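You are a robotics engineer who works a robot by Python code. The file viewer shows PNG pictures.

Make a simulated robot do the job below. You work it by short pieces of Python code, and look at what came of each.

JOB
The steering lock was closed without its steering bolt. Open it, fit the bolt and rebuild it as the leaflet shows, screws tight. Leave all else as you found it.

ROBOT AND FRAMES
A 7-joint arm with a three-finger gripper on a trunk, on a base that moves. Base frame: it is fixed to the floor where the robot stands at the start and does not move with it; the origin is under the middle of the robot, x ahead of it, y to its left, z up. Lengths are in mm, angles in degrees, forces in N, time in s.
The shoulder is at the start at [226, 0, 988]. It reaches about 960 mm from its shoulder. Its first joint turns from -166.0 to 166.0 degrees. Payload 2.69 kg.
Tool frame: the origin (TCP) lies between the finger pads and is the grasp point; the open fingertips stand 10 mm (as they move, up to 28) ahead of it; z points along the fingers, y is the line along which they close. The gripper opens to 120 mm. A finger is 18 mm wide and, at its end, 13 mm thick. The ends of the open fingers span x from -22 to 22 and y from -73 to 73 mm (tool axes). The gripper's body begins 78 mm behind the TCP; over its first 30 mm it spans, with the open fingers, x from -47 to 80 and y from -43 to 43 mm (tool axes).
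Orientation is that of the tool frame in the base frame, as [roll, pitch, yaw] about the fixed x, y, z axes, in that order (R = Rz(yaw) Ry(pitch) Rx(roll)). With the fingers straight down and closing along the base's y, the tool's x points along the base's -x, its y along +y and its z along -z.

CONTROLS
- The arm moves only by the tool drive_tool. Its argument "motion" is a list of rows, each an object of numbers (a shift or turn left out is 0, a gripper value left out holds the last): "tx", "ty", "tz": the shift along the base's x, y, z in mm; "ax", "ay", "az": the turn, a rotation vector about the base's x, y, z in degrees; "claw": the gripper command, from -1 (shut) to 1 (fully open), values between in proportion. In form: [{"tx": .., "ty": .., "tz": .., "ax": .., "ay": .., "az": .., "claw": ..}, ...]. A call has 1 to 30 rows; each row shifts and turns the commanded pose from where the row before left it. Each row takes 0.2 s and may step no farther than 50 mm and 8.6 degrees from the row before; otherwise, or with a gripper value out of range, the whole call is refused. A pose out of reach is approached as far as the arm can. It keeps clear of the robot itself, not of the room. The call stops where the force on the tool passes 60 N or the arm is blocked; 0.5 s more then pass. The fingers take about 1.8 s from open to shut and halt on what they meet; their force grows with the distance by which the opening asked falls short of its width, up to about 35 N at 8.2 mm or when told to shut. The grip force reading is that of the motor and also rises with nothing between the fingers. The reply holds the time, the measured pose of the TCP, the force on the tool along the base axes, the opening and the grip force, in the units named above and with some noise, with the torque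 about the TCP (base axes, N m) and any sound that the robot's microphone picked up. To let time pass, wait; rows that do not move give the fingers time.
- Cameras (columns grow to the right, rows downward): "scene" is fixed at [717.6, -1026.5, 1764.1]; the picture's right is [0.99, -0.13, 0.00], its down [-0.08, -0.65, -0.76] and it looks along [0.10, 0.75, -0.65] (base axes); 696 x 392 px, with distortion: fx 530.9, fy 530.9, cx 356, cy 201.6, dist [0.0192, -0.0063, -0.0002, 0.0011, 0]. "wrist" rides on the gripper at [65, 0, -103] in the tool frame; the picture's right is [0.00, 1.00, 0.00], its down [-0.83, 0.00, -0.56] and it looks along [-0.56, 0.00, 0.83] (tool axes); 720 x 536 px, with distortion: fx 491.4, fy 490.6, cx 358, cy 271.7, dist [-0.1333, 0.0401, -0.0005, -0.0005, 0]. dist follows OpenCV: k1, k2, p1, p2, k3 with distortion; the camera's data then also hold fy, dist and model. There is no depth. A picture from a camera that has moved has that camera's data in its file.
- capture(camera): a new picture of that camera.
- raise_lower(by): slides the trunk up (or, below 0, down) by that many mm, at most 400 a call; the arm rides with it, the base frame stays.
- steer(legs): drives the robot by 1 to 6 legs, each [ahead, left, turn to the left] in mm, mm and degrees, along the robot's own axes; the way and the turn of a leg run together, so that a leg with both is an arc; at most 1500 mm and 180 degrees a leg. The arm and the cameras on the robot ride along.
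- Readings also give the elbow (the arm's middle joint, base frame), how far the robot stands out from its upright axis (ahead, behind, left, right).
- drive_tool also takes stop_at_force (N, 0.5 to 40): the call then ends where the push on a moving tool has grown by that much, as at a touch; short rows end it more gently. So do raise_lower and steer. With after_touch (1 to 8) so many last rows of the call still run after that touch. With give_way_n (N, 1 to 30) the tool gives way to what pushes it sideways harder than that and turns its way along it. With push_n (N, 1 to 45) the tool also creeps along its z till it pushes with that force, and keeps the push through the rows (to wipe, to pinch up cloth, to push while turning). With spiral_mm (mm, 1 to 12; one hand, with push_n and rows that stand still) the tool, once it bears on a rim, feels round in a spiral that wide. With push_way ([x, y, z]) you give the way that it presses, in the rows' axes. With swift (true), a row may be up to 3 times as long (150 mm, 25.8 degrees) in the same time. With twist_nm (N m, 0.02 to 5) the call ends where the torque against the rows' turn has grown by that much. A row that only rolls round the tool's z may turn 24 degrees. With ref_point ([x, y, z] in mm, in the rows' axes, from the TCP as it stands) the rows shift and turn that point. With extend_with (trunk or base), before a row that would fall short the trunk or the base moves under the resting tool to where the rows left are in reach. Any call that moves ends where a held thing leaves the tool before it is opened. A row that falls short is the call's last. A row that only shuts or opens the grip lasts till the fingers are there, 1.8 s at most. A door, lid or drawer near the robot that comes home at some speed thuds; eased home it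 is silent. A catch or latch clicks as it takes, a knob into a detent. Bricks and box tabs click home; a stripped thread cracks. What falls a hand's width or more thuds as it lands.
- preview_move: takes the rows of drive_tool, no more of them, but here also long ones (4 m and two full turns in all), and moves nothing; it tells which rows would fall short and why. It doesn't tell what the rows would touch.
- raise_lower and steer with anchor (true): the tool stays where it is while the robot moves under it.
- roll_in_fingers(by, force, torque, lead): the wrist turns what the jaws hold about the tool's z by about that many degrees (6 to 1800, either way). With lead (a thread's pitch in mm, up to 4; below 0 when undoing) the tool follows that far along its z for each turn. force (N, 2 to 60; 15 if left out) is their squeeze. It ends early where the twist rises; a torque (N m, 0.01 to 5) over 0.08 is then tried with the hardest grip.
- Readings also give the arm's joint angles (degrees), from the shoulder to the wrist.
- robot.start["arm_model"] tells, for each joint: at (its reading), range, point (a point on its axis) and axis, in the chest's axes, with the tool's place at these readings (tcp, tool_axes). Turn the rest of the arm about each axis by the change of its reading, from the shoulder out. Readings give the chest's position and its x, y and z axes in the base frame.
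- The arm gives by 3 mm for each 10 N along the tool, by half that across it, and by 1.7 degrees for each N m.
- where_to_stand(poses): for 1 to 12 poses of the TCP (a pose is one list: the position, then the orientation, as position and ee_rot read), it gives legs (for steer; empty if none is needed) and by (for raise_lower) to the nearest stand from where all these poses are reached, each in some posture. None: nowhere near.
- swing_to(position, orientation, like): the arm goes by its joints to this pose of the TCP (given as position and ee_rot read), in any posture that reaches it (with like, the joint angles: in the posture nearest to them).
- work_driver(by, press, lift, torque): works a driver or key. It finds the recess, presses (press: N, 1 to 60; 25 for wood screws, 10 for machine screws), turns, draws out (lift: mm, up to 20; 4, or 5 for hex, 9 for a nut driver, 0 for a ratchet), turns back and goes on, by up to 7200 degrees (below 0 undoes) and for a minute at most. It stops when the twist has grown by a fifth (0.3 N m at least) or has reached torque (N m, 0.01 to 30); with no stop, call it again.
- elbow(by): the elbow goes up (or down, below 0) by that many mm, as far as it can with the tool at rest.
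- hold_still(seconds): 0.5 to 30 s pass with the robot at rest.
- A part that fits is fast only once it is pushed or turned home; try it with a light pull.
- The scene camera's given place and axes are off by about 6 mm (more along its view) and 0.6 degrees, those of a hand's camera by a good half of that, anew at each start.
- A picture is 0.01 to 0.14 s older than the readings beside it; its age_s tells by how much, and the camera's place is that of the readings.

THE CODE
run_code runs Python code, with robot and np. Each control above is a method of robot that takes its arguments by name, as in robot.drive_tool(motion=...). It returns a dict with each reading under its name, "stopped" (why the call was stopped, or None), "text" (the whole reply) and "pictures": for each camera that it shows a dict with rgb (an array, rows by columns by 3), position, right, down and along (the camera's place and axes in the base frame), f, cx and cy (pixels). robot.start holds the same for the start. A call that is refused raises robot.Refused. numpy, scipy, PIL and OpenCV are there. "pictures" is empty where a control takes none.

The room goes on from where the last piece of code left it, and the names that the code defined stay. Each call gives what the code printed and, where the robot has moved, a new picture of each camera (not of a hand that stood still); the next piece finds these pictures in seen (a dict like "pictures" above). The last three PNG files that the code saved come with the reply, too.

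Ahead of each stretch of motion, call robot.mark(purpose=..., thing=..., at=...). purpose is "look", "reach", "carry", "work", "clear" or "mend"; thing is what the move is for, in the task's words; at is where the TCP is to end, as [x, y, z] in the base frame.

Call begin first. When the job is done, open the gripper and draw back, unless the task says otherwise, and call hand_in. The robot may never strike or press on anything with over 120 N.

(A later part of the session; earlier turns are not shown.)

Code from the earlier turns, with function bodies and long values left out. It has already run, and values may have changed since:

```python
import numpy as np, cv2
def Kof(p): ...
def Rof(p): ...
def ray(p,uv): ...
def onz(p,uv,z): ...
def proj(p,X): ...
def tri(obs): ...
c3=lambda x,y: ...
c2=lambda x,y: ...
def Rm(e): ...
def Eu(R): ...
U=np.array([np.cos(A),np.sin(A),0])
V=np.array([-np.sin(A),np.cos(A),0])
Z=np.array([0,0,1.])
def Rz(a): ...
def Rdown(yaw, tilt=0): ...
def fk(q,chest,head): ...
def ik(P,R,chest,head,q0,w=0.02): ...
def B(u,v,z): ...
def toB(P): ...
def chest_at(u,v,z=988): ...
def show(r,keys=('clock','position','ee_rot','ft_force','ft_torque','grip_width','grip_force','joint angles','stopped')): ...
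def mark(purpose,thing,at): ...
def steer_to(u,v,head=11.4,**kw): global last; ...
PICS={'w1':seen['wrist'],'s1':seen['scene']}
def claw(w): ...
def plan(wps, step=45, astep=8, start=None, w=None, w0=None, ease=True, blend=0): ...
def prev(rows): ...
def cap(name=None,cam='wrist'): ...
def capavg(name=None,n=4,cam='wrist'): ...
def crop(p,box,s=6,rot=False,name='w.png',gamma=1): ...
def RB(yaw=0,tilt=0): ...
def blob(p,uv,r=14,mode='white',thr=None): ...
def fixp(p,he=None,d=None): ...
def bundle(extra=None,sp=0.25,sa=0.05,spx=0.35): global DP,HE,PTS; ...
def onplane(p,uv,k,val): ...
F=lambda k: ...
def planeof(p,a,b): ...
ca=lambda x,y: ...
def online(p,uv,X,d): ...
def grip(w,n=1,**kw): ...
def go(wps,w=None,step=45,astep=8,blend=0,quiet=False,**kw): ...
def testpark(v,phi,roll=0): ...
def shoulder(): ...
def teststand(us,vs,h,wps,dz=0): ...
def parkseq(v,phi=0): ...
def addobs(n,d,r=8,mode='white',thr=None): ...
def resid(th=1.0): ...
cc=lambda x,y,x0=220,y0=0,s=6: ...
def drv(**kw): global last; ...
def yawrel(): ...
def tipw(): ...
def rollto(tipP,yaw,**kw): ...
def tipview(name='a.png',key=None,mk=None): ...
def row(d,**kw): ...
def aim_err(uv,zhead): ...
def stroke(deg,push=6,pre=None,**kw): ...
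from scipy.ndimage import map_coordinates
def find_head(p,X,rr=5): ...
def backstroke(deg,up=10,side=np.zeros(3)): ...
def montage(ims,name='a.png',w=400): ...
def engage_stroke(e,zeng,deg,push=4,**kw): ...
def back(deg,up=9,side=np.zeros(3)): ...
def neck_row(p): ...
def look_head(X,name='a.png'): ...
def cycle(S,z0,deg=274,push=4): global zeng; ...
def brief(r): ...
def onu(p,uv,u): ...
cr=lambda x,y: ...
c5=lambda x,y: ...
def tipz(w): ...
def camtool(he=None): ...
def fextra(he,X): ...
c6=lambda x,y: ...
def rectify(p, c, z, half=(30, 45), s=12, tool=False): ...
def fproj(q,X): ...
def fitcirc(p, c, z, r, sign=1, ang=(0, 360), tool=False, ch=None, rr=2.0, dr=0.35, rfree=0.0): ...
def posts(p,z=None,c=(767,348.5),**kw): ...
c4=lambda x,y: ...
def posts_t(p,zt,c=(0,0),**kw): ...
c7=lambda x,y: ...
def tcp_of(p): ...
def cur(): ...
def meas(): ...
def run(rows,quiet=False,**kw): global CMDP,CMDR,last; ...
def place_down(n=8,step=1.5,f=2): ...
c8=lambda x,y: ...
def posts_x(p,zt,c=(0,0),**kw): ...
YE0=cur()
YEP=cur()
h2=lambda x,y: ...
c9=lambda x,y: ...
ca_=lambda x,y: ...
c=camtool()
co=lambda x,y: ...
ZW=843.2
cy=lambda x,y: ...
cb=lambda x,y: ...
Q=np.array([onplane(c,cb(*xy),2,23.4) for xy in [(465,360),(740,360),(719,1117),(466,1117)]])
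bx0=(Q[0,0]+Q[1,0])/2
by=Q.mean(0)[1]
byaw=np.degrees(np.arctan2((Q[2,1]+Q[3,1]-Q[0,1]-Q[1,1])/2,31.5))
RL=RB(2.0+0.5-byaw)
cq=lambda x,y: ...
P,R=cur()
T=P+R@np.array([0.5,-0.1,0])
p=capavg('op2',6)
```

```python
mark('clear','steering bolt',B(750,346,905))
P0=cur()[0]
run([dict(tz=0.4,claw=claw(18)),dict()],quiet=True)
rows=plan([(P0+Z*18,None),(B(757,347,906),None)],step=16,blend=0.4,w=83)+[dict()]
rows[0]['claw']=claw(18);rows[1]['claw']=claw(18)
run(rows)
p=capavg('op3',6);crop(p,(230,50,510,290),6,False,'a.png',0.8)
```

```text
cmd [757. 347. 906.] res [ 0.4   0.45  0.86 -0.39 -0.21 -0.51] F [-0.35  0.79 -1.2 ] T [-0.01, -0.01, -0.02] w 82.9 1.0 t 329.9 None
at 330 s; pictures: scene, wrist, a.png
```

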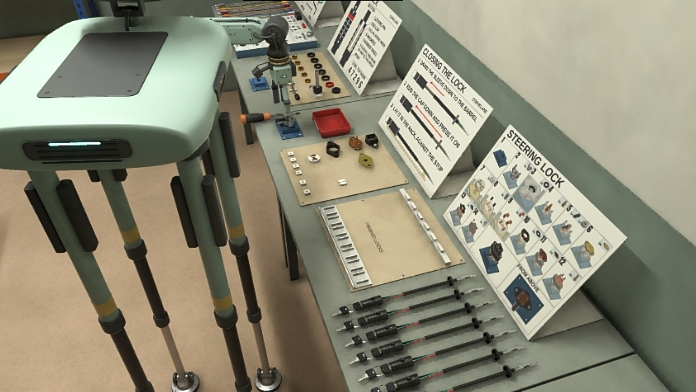

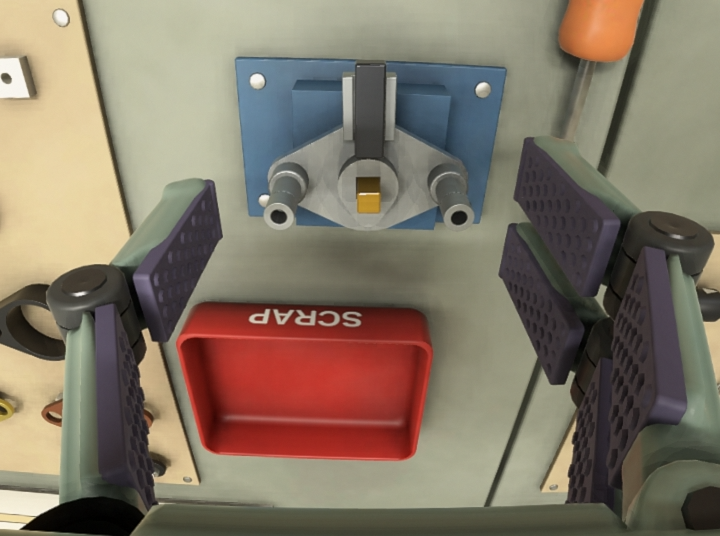

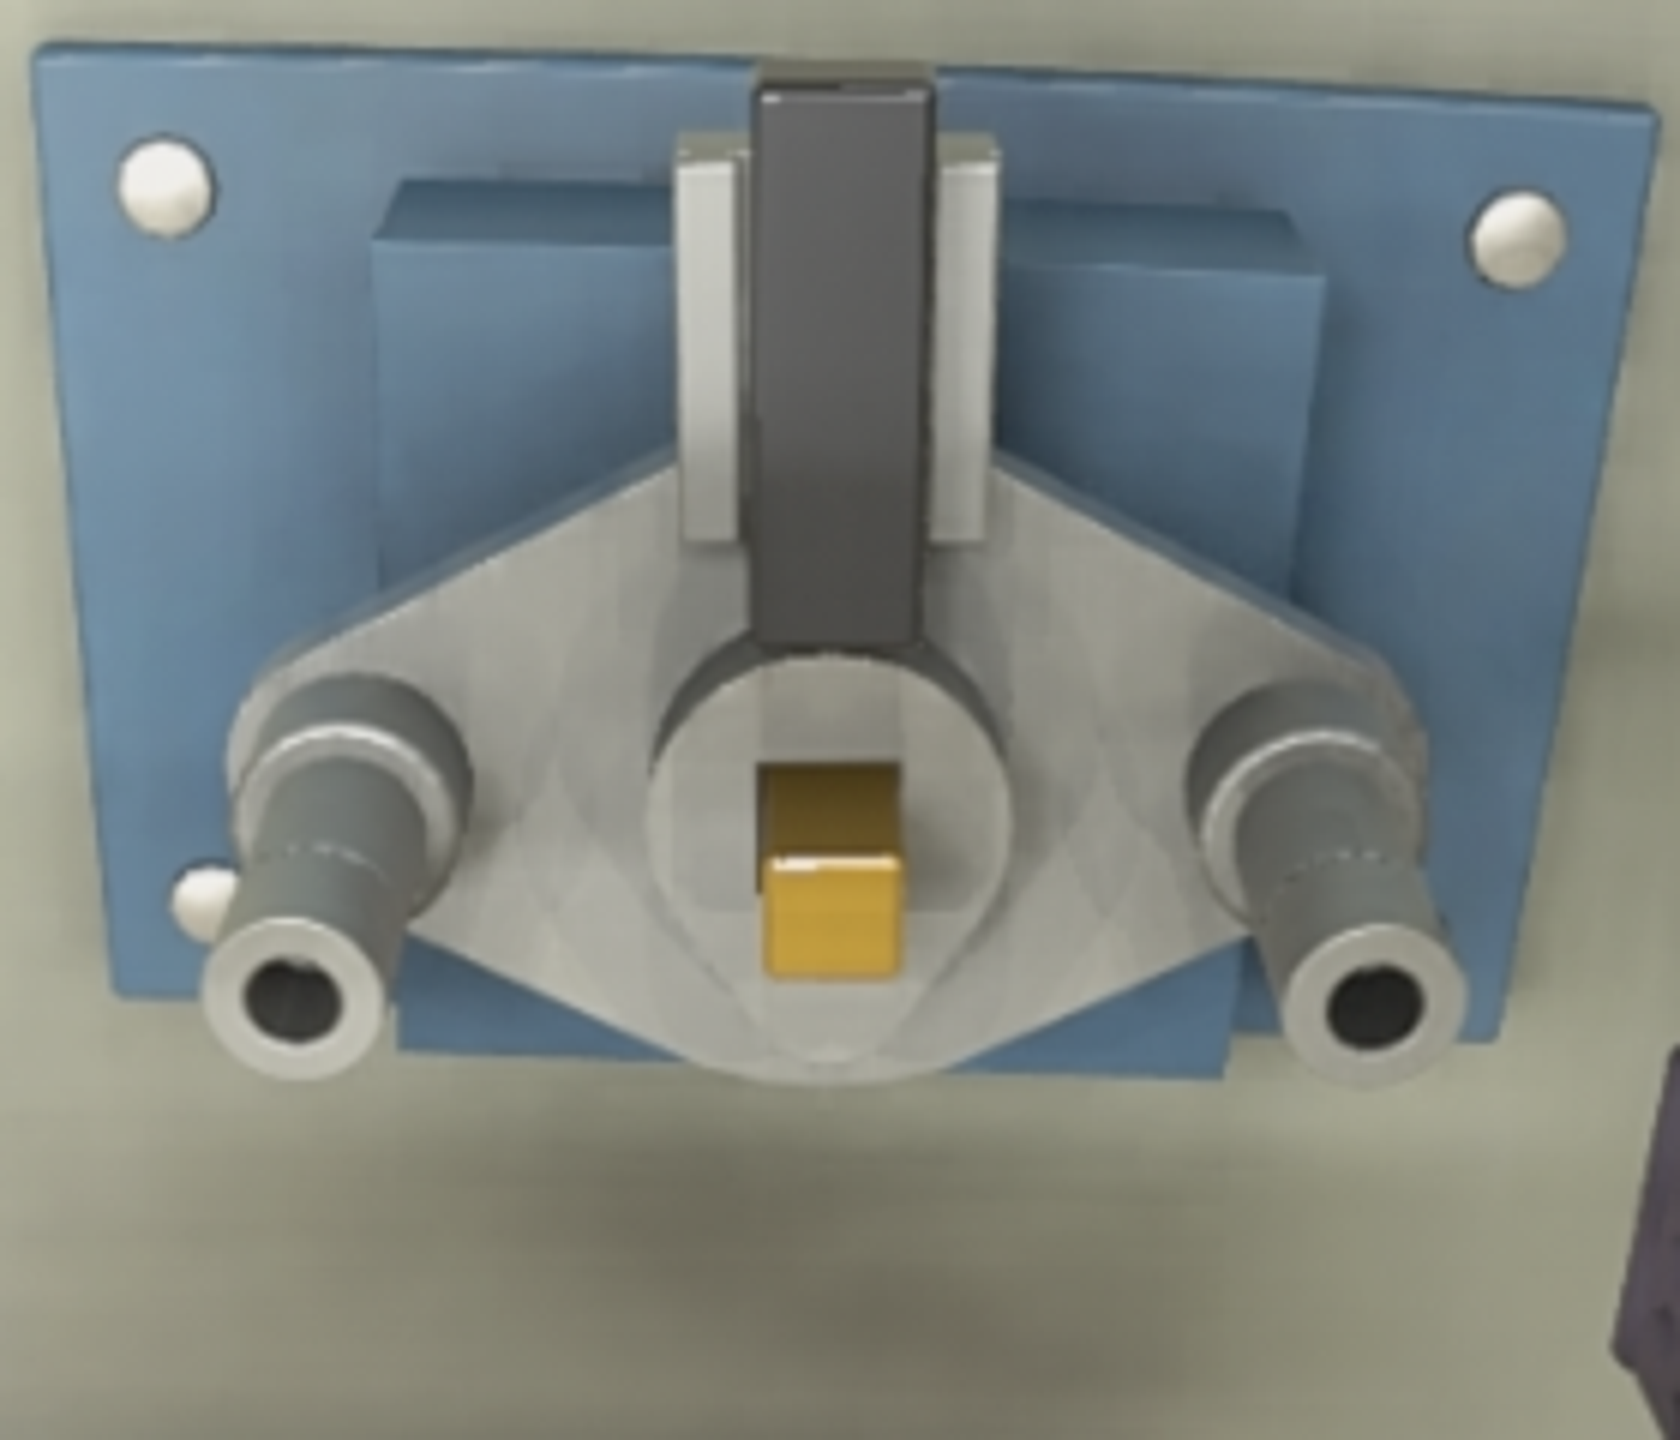

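```python
m,yw,L=posts_t(PICS['op3'],906.6-869.2,c=(-10,1.5))
P,R=cur();LOCK=P+R@np.array([m[0],m[1],0]);print(toB(LOCK),yawrel()+yw)
def diamond(x,y,grow=0):
    # signed inside test for the plate outline, long axis along y
    t=np.clip((np.abs(y)-np.abs(x)*np.tan(np.radians(28)))/29,0,1);return np.hypot(x,np.abs(y)-29*t)<22-13.6*t+grow
def align(pa,pb,zt,maskf,half=(28,42),s=6,ztb=None):
    ims=[rectify(p,(0,0),z,half,s,tool=True).astype(np.float32) for p,z in((pa,zt),(pb,zt if ztb is None else ztb))]
    def feat(im):
        g=np.log(im+12);g=np.stack([g.mean(2),g[...,0]-g[...,2]],-1);o=0
        for k in range(2):
            h=cv2.GaussianBlur(g[...,k],(0,0),1.5);o=o+cv2.Sobel(h,cv2.CV_32F,1,0)**2+cv2.Sobel(h,cv2.CV_32F,0,1)**2
        return cv2.GaussianBlur(np.minimum(np.sqrt(o),0.5),(0,0),1.5)
    a,b=map(feat,ims)
    uu,vv=np.meshgrid(np.arange(-half[0],half[0],1/s)+.5/s,np.arange(-half[1],half[1],1/s)+.5/s,indexing='ij');M=maskf(-uu,vv)
    X,Yy=-uu[M][::2],vv[M][::2];av=a[M][::2];av=(av-av.mean())/av.std()
    def cost(t):
        th=np.radians(t[2]);k=1+t[3]/130
        x=k*(X*np.cos(th)+Yy*np.sin(th))+t[0];y=k*(-X*np.sin(th)+Yy*np.cos(th))+t[1]
        bv=map_coordinates(b,[(-x+half[0])*s-.5,(y+half[1])*s-.5],order=1,mode='nearest');return -np.mean(av*(bv-bv.mean())/bv.std())
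    from scipy.optimize import minimize
    g=min((cost((i,j,0,0)),i,j) for i in np.arange(-3,3.1,.5) for j in np.arange(-3,3.1,.5))
    x0=np.array([g[1],g[2],0,0.]);r=minimize(cost,x0,method='Nelder-Mead',options=dict(initial_simplex=x0+np.r_[np.zeros((1,4)),np.eye(4)*.4],xatol=.005,fatol=1e-5))
    t=r.x;dz=t[3]*(zt+103)/130   # thing is nearer by dz
    dx=t[0]+dz*65/(zt+103)
    print('align: dx %.2f dy %.2f dyaw %.2f nearer %.2f (raw dx %.2f) corr %.2f'%(dx,t[1],t[2],dz,t[0],-r.fun));return dx,t[1],t[2],dz
mark('reach','yellow plate',YEP[0])
T=YEP[0]-Z*0.5
run(plan([(B(790,310,915),None),(B(920,125,890),YEP[1]),(T+Z*26,YEP[1]),(T,YEP[1])],step=40,blend=0.6,w=82)+[dict()])
p=capavg('y7',4);al=align(PICS['y6'],p,20.1,lambda x,y:diamond(x+0.9,y-0.2,1.2))
```

```text
posts(tool) (array([-10.88, -27.74]), 2.65, np.float64(108.7)) (array([-11.04,  30.83]), 2.65, np.float64(95.1)) mid [-10.96   1.55] len 58.57 yaw -0.15
[767.89 348.95 906.  ] 1.9572731360703308
cmd [945.4   87.   835.06] res [-1.43 -0.44 -0.39 -0.3   0.09 -0.48] F [-0.47 -0.31 -0.2 ] T [0.02, 0.01, 0.0] w 81.9 0.0 t 332.3 None
align: dx -0.41 dy 0.14 dyaw 0.08 nearer 1.24 (raw dx -1.07) corr 0.99
at 332 s; pictures: scene, wrist
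```

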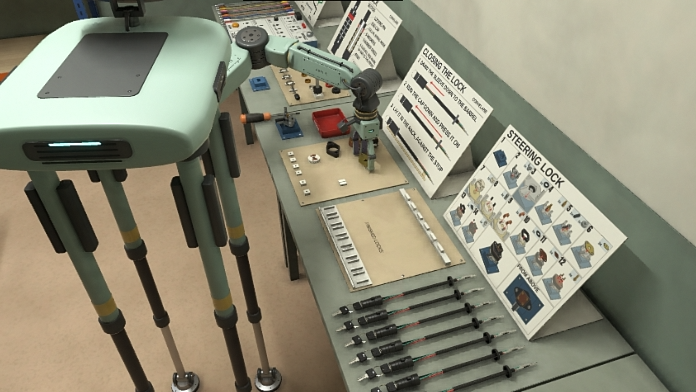

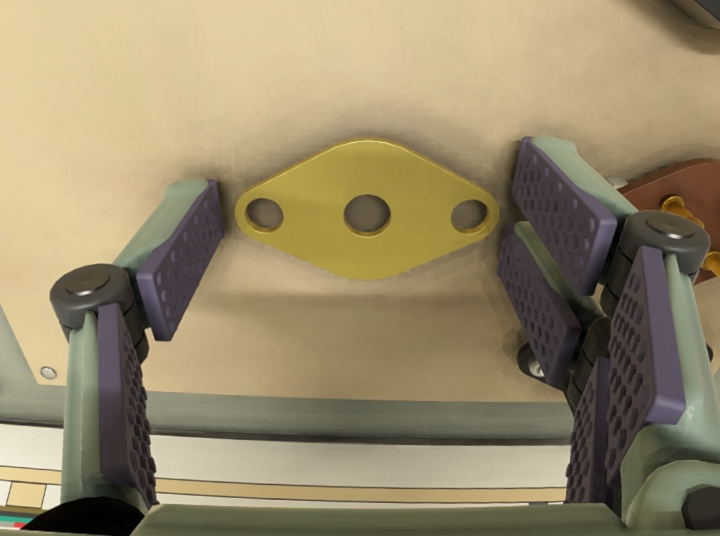

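```python
print(toB(cur()[0]), toB(meas()[0]))
print(list(PICS.keys()))
```

```text
[945.4   87.   835.06] [943.59  86.4  835.6 ]
['w1', 's1', 'L1', 'L2', 'w2', 'w3', 'w0', 'w4', 'w5', 'w6', 'w7', 'w8', 'w9', 'w10', 'w11', 'w12', 'w13', 'w14', 'w15', 'w16', 'tmp', 'w17', 'w18', 'w19', 'w20', 'w21', 'w22', 'w23', 'cov0', 'cov1', 'cov2', 'cov3', 'cov4', 'b0', 'b1', 'b2', 'b3', 'b4', 'b5', 'b6', 'sp0', 'sp1', 'sp2', 'sp3', 'sp4', 'ro0', 'ro1', 'ro2', 'ro3', 'ro4', 'ro5', 'y0', 'y1', 'y2', 'y3', 'y4', 'y5', 'y6', 'bo0', 'bo1', 'bo2', 'bo3', 'bo4', 'bo5', 'op0', 'op1', 'op2', 'op3', 'y7']
at 332 s; pictures: none, as the robot has not moved
```

```python
from PIL import Image
p=capavg('y8')
Image.fromarray(p['rgb']).save('a.png')
Image.fromarray(PICS['L1']['rgb']).resize((1440,1072),Image.LANCZOS).save('b.png')
Image.fromarray(PICS['op3']['rgb']).save('c.png')
```

```text
at 332 s; pictures: a.png, b.png, c.png
```

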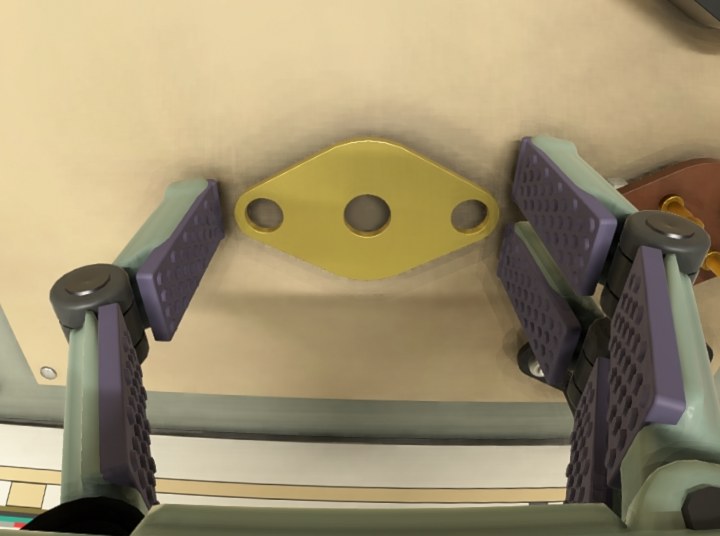

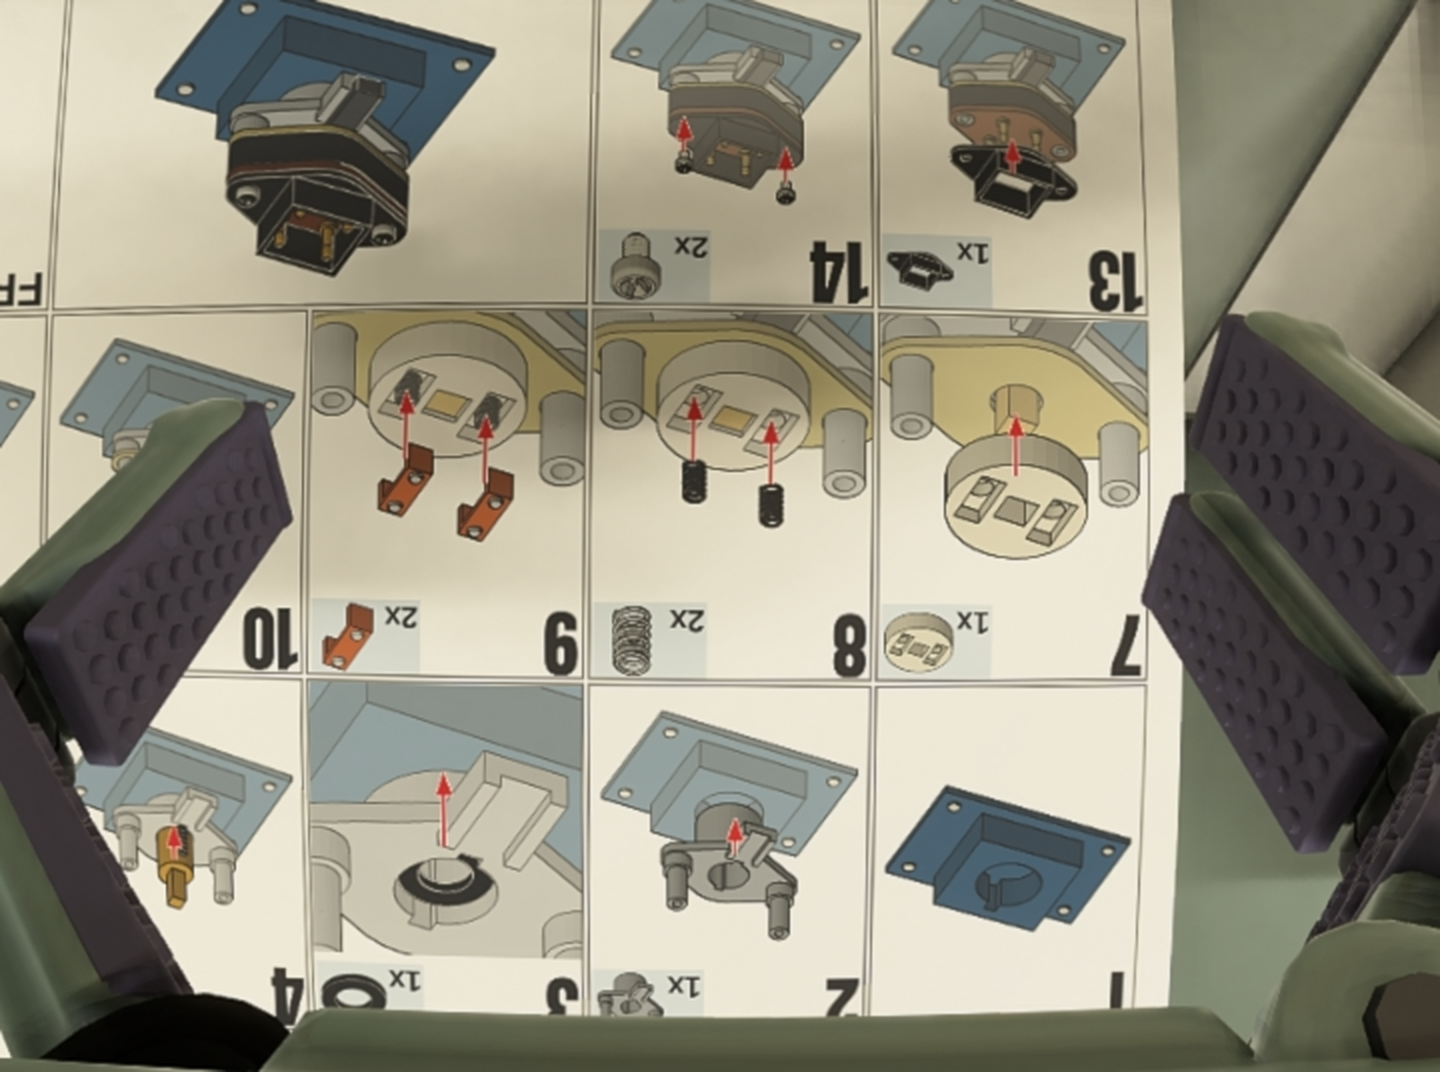

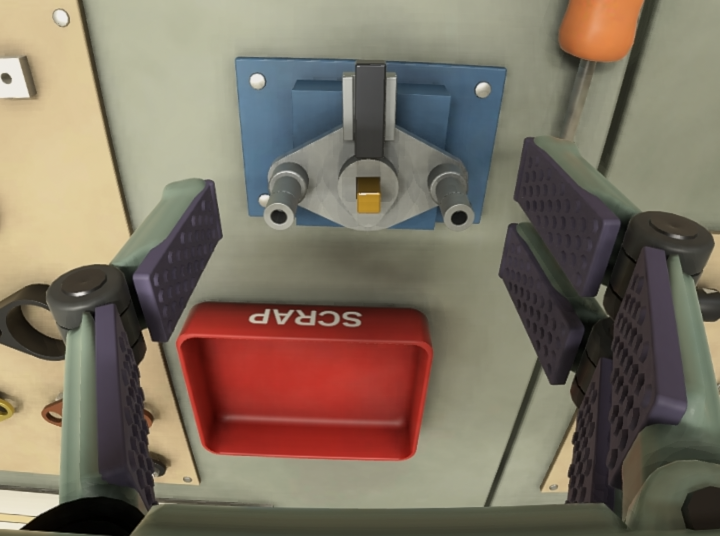

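```python
montage([Image.fromarray(PICS[k]['rgb']) for k in ('y1','y2','y3','y4','y5','y6','y7','y8')],'a.png',480)
print(tipz(82),tipz(74))
mk=lambda x,y: diamond(x,y,2)
for z in (26,28):
    align(PICS['y6'],PICS['y8'],z,mk)
print(toB(YEP[0]) if isinstance(YEP,tuple) else toB(YEP), YE0)
```

```text
22.156059729381766 23.757128891094382
align: dx -0.47 dy 0.14 dyaw 0.07 nearer 1.17 (raw dx -1.06) corr 0.99
align: dx -0.47 dy 0.15 dyaw 0.06 nearer 1.19 (raw dx -1.06) corr 0.99
[945.4   87.   835.56] (array([683.17, 492.98, 871.  ]), array([[-0.97, -0.23,  0.  ],
       [-0.23,  0.97,  0.  ],
       [ 0.  ,  0.  , -1.  ]]))
at 332 s; pictures: a.png
```

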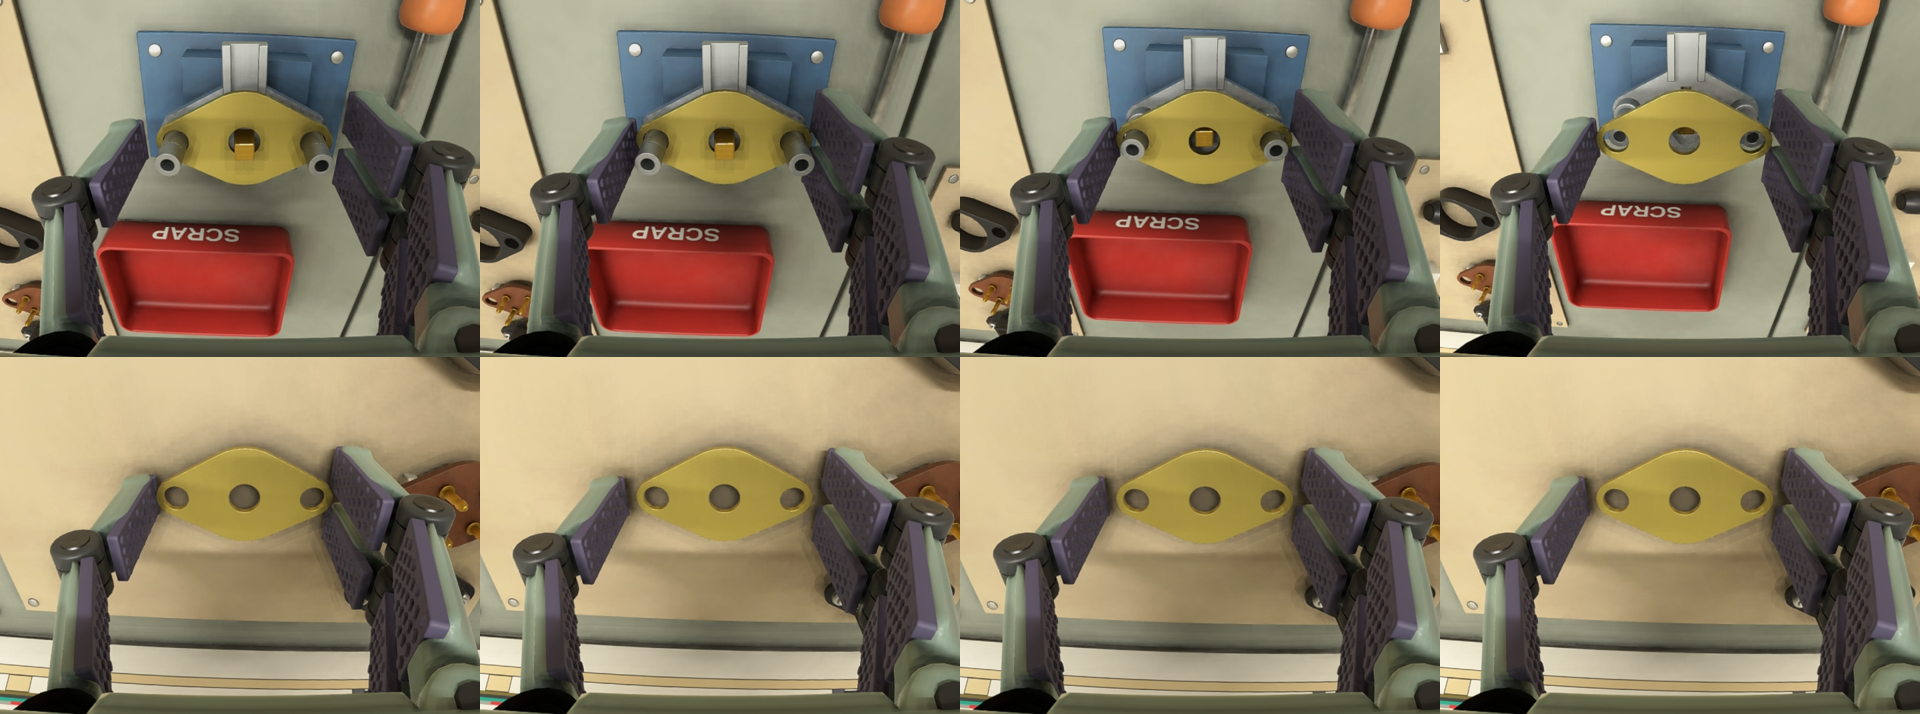

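```python
for a,b in (('y2','y3'),('y2','y4'),('y2','y5'),('y5','y6'),('y5','y8')):
    print(a,b,end=' ');align(PICS[a],PICS[b],20.5,mk)
for k in ('y2','y5','y6','y8'):
    print(k, toB(tcp_of(PICS[k])[0]))
```

```text
y2 y3 align: dx -0.03 dy 0.02 dyaw 0.07 nearer -0.03 (raw dx -0.01) corr 0.86
y2 y4 align: dx 0.02 dy 0.06 dyaw -0.15 nearer -0.02 (raw dx 0.03) corr 0.80
y2 y5 align: dx 0.12 dy 0.03 dyaw -0.01 nearer 0.01 (raw dx 0.12) corr 0.78
y5 y6 align: dx -0.14 dy 0.00 dyaw 0.00 nearer -0.15 (raw dx -0.06) corr 0.97
y5 y8 align: dx -0.51 dy 0.13 dyaw 0.08 nearer 1.16 (raw dx -1.12) corr 0.97
y2 [767.62 348.62 870.48]
y5 [945.27  88.25 834.42]
y6 [945.17  88.27 834.42]
y8 [944.36  86.71 833.73]
at 332 s; pictures: none, as the robot has not moved
```

```python
mark('reach','yellow plate',B(945.85,87.13,835.9))
run([row(0.45*U+0.13*V+0.8*Z),dict(claw=claw(69.5)),dict()])
p=capavg('y9');align(PICS['y2'],p,20.5,mk)
Image.fromarray(p['rgb']).save('a.png')
```

```text
cmd [945.85  87.13 835.86] res [-1.28  0.55  0.2  -0.3   0.09 -0.48] F [-0.33 -0.65 -1.1 ] T [0.02, 0.01, -0.01] w 74.1 13.2 t 333.5 None
    ['grip_force: 13.2']
align: dx -0.45 dy -0.05 dyaw 0.02 nearer 0.30 (raw dx -0.61) corr 0.78
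at 334 s; pictures: scene, wrist, a.png
```

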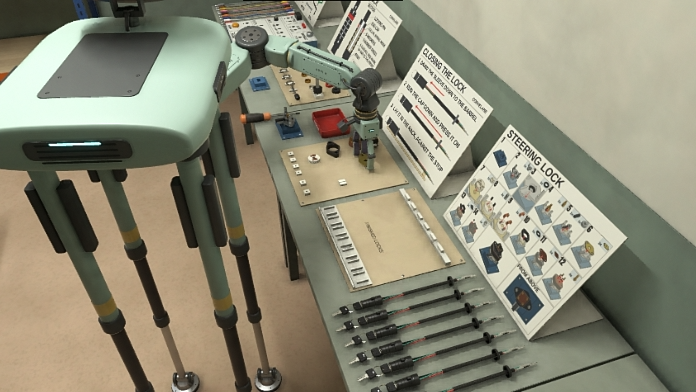

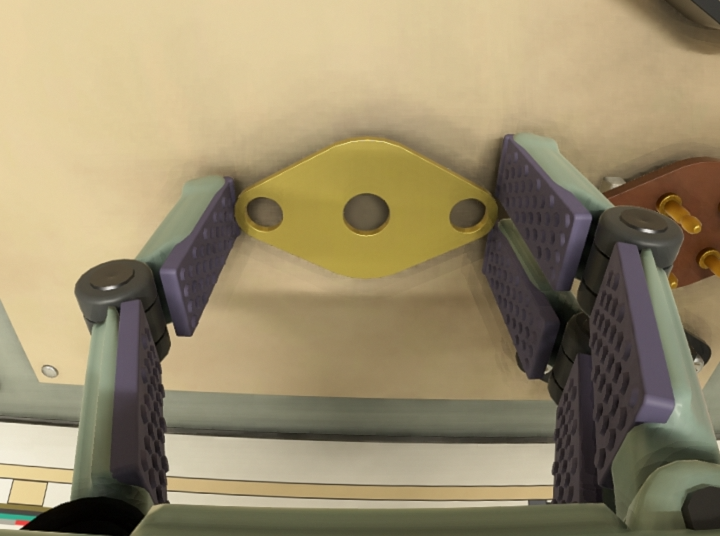

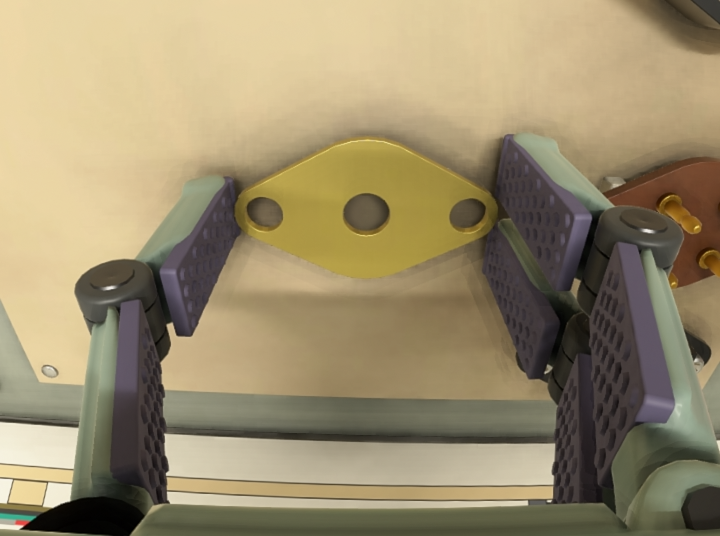

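```python
R2=RB(2.08)
mark('carry','yellow plate',B(766.7,348.25,871))
rows=plan([(B(945.85,87.13,880),R2),(B(800,300,925),R2),(B(766.7,348.25,920),R2),(B(766.7,348.25,895),R2)],step=40,blend=0.5)
run(rows+[dict(),dict()])
p=capavg('y10');align(PICS['y2'],p,20.5,mk)
posts_t(PICS['y4'],894-869.2);posts_t(p,895-869.2)
montage([crop(PICS['y4'],(220,100,520,300),3,name=None),crop(p,(220,100,520,300),3,name=None)],'a.png',900)
```

```text
cmd [766.7  348.25 895.  ] res [-0.15 -0.34 -0.24 -0.3   0.09 -0.48] F [-0.33 -0.14 -1.  ] T [0.01, -0.02, 0.02] w 74.1 13.4 t 336.4 None
    ['grip_force: 13.4']
align: dx -0.56 dy -0.02 dyaw 0.01 nearer 0.33 (raw dx -0.73) corr 0.80
posts(tool) (array([ -0.32, -27.84]), 2.65, np.float64(73.3)) (array([-0.65, 30.32]), 2.65, np.float64(54.2)) mid [-0.49  1.24] len 58.16 yaw -0.32
posts(tool) (array([ -0.95, -28.78]), 2.65, np.float64(62.3)) (array([-1.17, 29.57]), 2.65, np.float64(49.6)) mid [-1.06  0.4 ] len 58.36 yaw -0.21
at 336 s; pictures: scene, wrist, a.png
```

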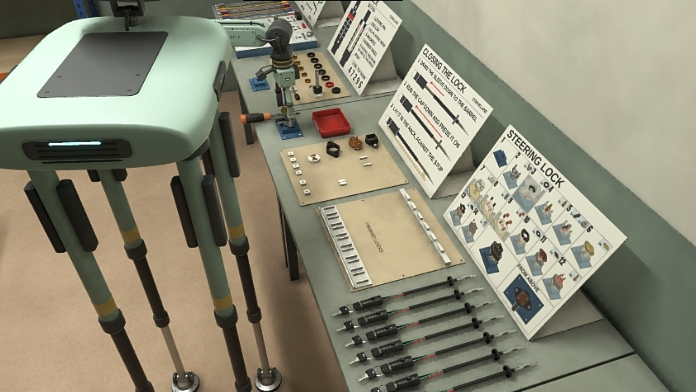

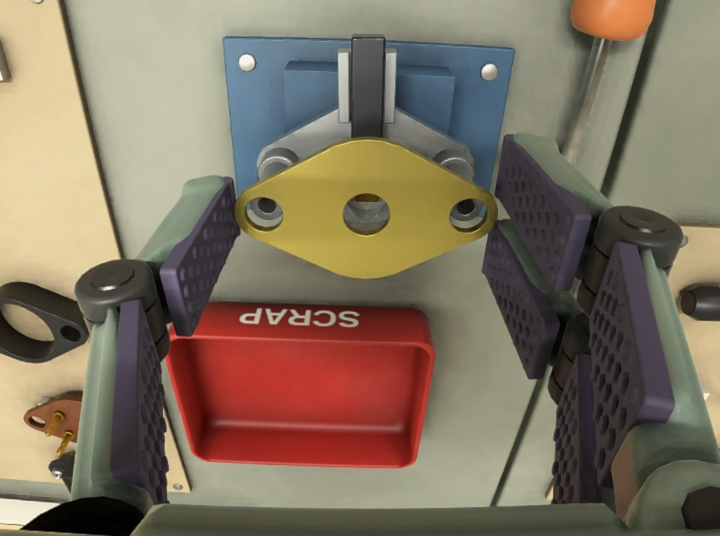

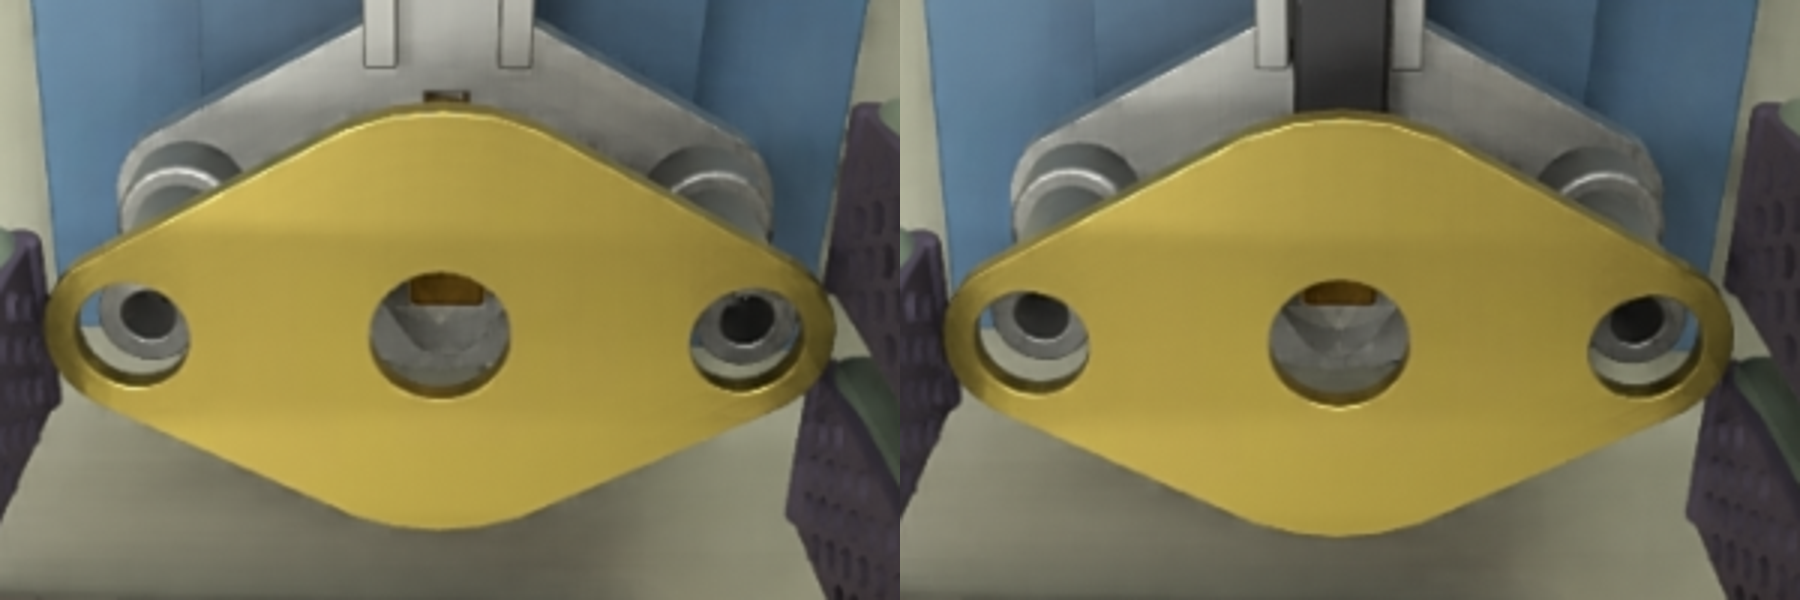

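```python
def holes_t(p,zt,r,c=(0,0),ch=(-1,-0.3,1.3),sign=1,ang=(0,360),rfree=0.5):
    a=fitcirc(p,(c[0],c[1]-29),zt,r,sign,tool=True,ch=ch,ang=ang,rfree=rfree,dr=0.25);b=fitcirc(p,(c[0],c[1]+29),zt,r,sign,tool=True,ch=ch,ang=ang,rfree=rfree,dr=0.25);d=b[0]-a[0]
    print('holes',a,b,'mid',(a[0]+b[0])/2,'len %.2f yaw %.2f'%(np.linalg.norm(d),np.degrees(np.arctan2(d[0],d[1]))))
for k in ('y4','y10'):
    holes_t(PICS[k],20.1 if k=='y4' else 19.8,5.4,(-1,0),ang=(90,270),rfree=0)
for k,z in (('y2',871),('y3',882)): posts_t(PICS[k],z-869.2)
ims=[]
for k,z in (('y2',20.1),('y10',19.8)):
    im=rectify(PICS[k],(0,0),z,(15,42),12,tool=True).copy()
    for c in (-29,29):
        cv2.circle(im,(int((42+c+0.15)*12),int((15+(0.87 if k=='y2' else 1.43))*12)),int(5.4*12),(255,0,0),1)
    ims.append(im)
Image.fromarray(np.vstack(ims)).save('a.png')
```

```text
holes (array([ -0.25, -28.69]), 5.4, np.float64(57.8)) (array([-0.51, 29.32]), 5.4, np.float64(41.7)) mid [-0.38  0.32] len 58.00 yaw -0.26
holes (array([ -0.9 , -28.77]), 5.4, np.float64(52.7)) (array([-1.12, 29.22]), 5.4, np.float64(42.7)) mid [-1.01  0.23] len 57.99 yaw -0.21
posts(tool) (array([ -0.77, -29.05]), 2.65, np.float64(105.3)) (array([-0.98, 29.37]), 2.65, np.float64(87.2)) mid [-0.87  0.16] len 58.42 yaw -0.20
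posts(tool) (array([ -0.59, -29.03]), 2.65, np.float64(102.5)) (array([-0.71, 29.42]), 2.65, np.float64(85.1)) mid [-0.65  0.19] len 58.45 yaw -0.12
at 336 s; pictures: a.png
```

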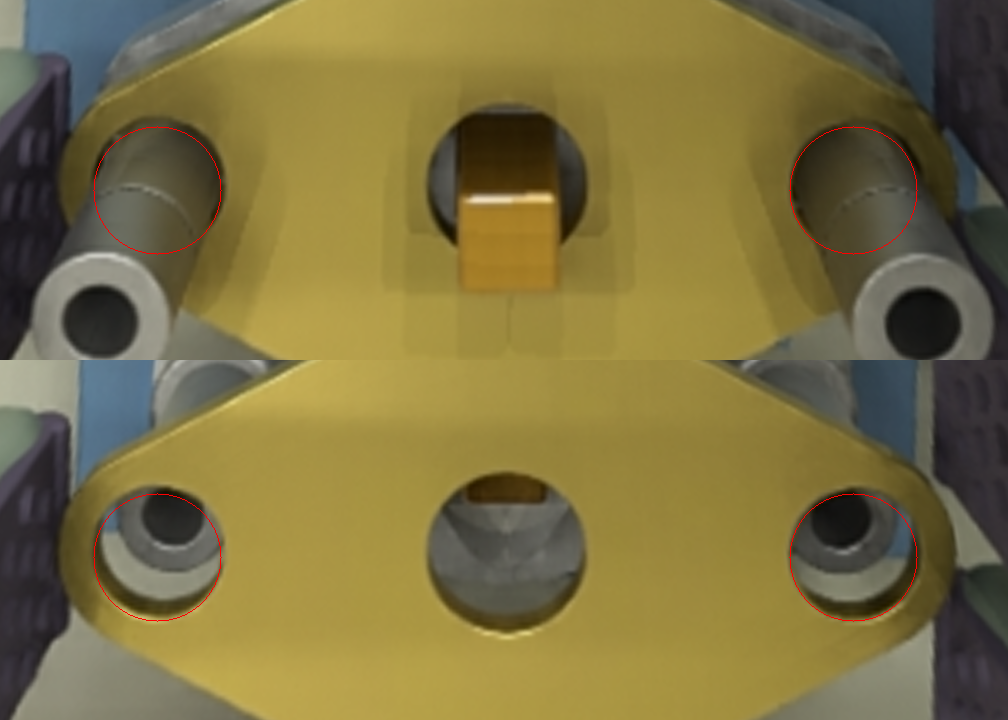

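```python
run([row(-0.15*U+0.15*V-1.0*Z)]+[dict(tz=-1.5)]*4+[dict(tz=-3)]*4,stop_at_force=3)
p=capavg('y11');align(PICS['y2'],p,20.5,mk);posts_t(p,cur()[0][2]-869.2)
crop(p,(200,20,540,300),3,name='a.png')
```

```text
cmd [766.55 348.4  876.  ] res [ 0.57  0.79 -0.26 -0.3   0.09 -0.48] F [-0.08 -0.39 -0.4 ] T [0.02, 0.01, 0.01] w 74.1 13.3 t 338.6 None
align: dx -0.61 dy -0.17 dyaw 0.03 nearer 0.22 (raw dx -0.72) corr 0.86
posts(tool) (array([ -1.16, -29.43]), 2.65, np.float64(109.3)) (array([-1.45, 29.13]), 2.65, np.float64(91.1)) mid [-1.3  -0.15] len 58.56 yaw -0.28
at 339 s; pictures: scene, wrist, a.png
```

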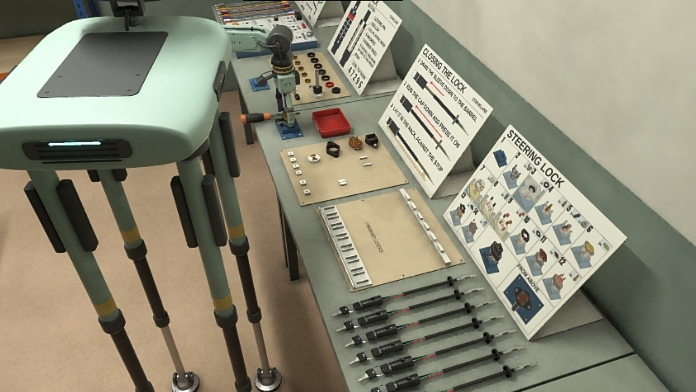

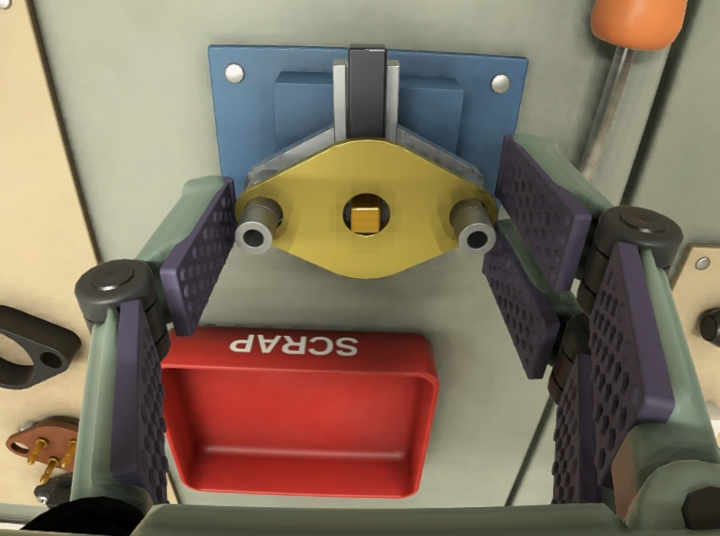

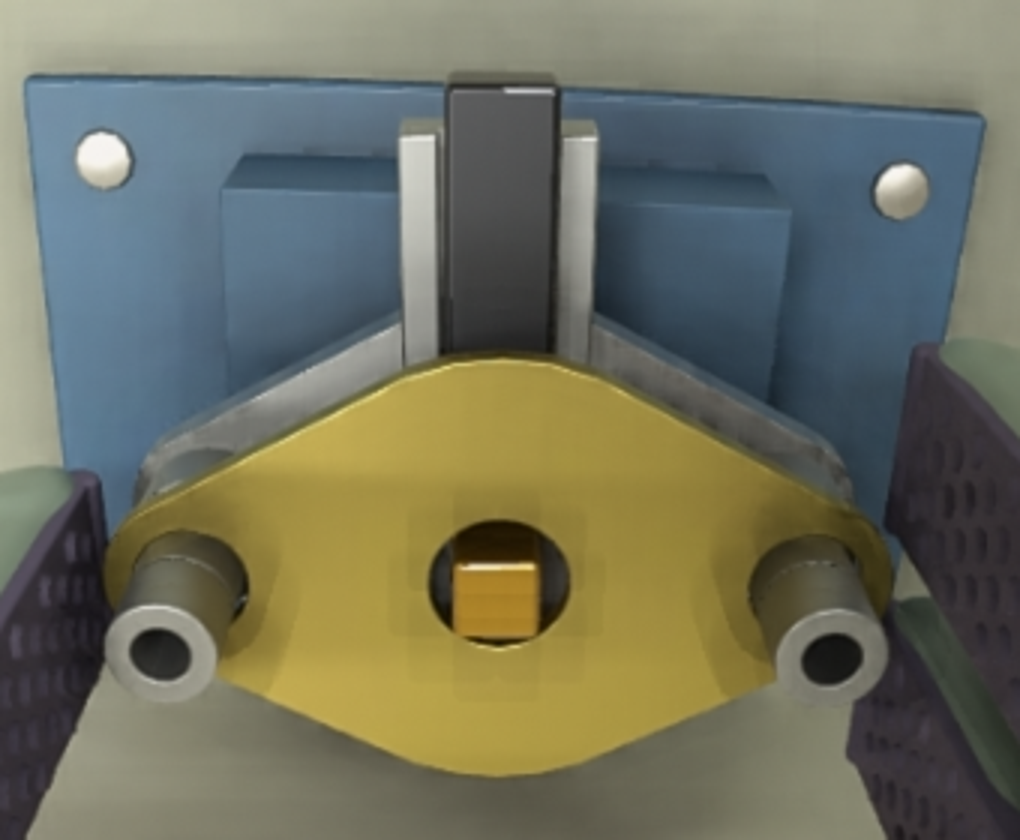

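```python
run([dict(tz=-2)]+[dict(tz=-1)]*5,stop_at_force=3)
p=capavg('y12');align(PICS['y2'],p,20.5,mk);posts_t(p,cur()[0][2]-869.2)
align(PICS['y2'],p,1.8,lambda x,y:np.hypot(x+1,np.abs(y)-29)<6)
montage([crop(PICS['y2'],(200,20,540,300),3,name=None),crop(p,(200,20,540,300),3,name=None)],'a.png',900)
```

```text
cmd [766.55 348.4  871.  ] res [ 0.25  0.26  0.   -0.3   0.09 -0.48] F [ 0.08 -0.63  1.1 ] T [0.06, 0.0, 0.0] w 74.1 14.5 t 340.4 stopped in row 6: the force on the tool changed by as much a
align: dx -0.51 dy -0.13 dyaw 0.01 nearer 0.27 (raw dx -0.65) corr 0.98
posts(tool) (array([ -1.19, -29.29]), 2.65, np.float64(106.3)) (array([-1.38, 29.25]), 2.65, np.float64(88.7)) mid [-1.29 -0.02] len 58.54 yaw -0.18
align: dx -0.26 dy -0.17 dyaw -0.03 nearer 0.23 (raw dx -0.40) corr 0.99
at 340 s; pictures: scene, wrist, a.png
```

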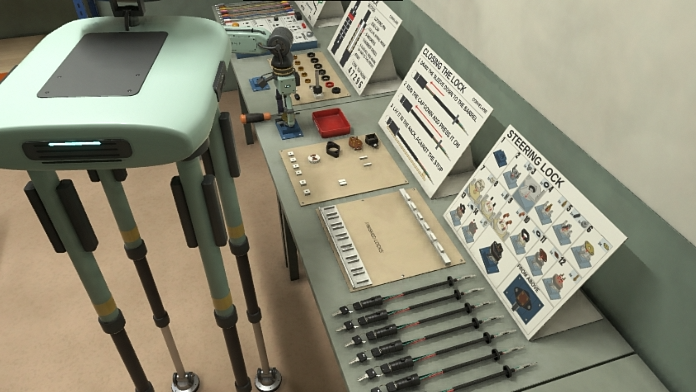

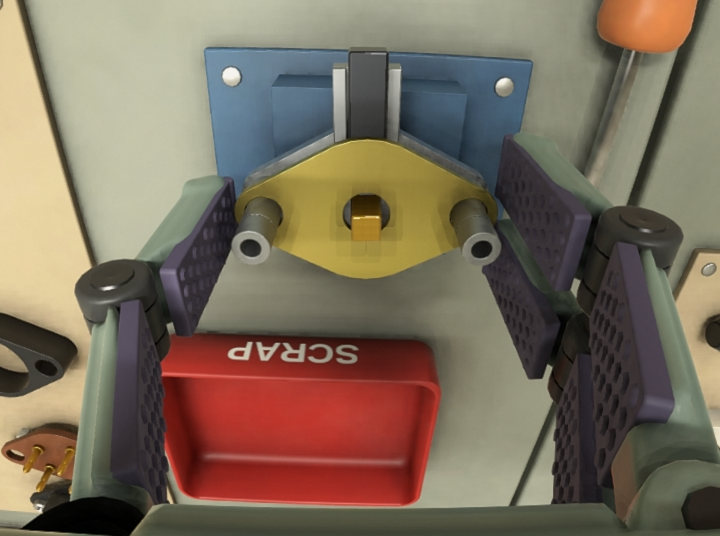

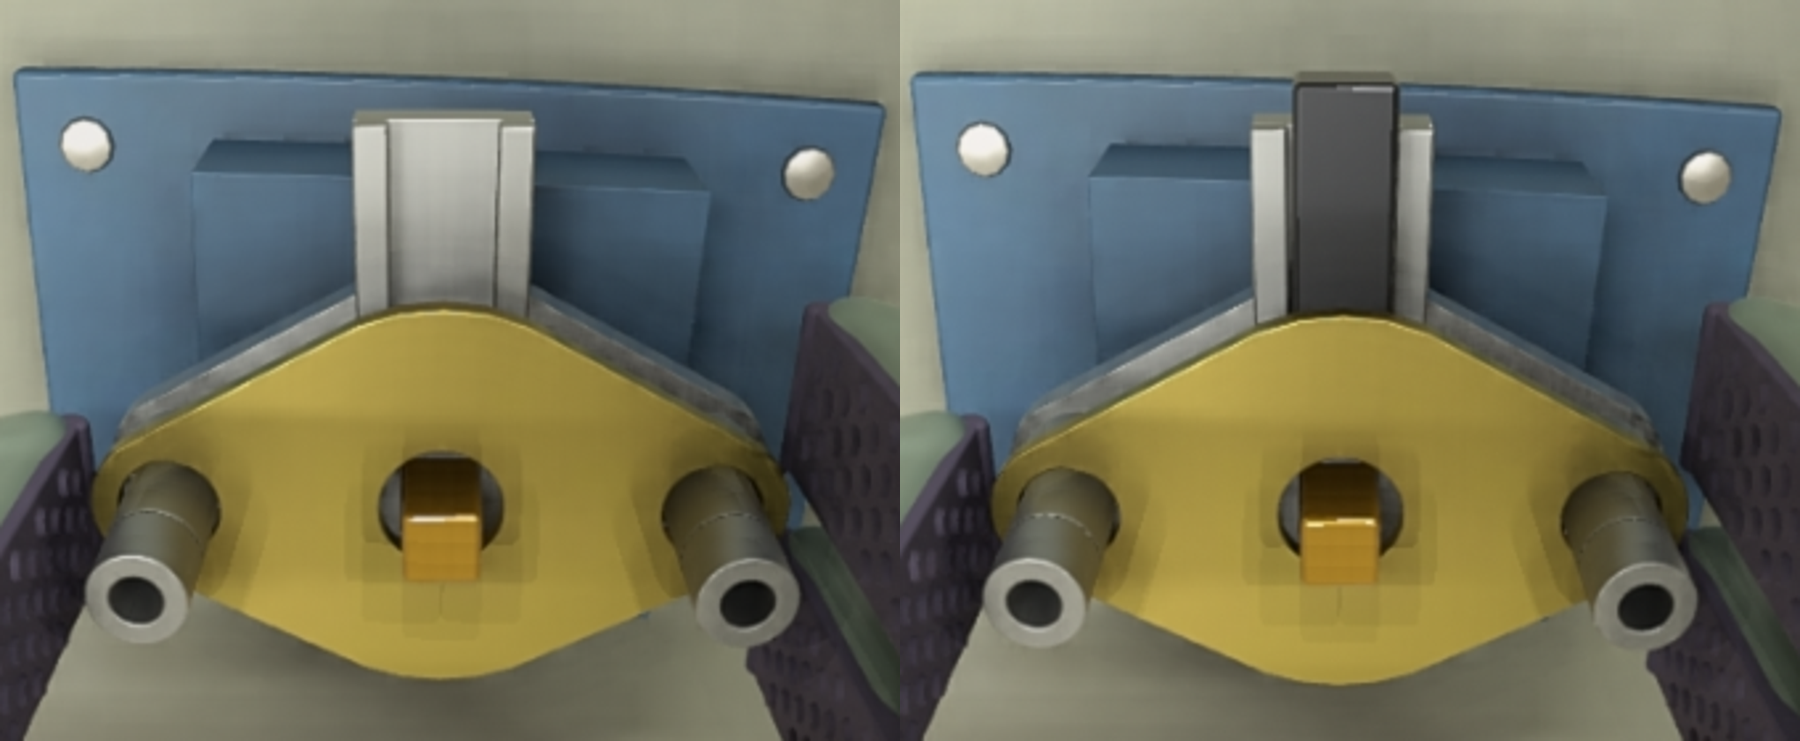

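```python
RR=RB(-87.9)
mark('clear','yellow plate',B(766.55,348.4,905))
run([dict(claw=claw(82))],quiet=True)
rows=plan([(B(766.55,348.4,912),R2),(B(775,300,922),RB(-20)),(B(800,150,885),RR),(B(800,150,836.3),RR)],step=40,blend=0.5)
P=cur()[0].copy()
k=0
for i,r in enumerate(rows):
    P=P+np.array([r['tx'],r['ty'],r['tz']]);b=toB(P)
    r['claw']=claw(82 if b[1]>335 else 43)
    if b[1]>335:k=i+1
    print(b.round(1),end=' ')
print(k)
robot.mark(purpose='reach',thing='rotor',at=[float(x) for x in B(800,150,836.3)]) if False else None
ROWS=rows;K=k
```

```text
[766.6 348.4 890.3] [767.9 340.8 913.1] [770.8 324.1 917. ] [773.7 307.2 920.4] [776.6 290.3 919.6] [779.5 273.2 915.4] [782.3 256.2 911.2] [785.1 239.2 907. ] [788.  222.1 902.8] [790.8 205.1 898.6] [793.7 188.1 894.4] [796.5 171.1 890.2] [799.2 155.  884.1] [800.  150.  855.6] [800.  150.  836.3] 2
at 341 s; pictures: scene, wrist
```

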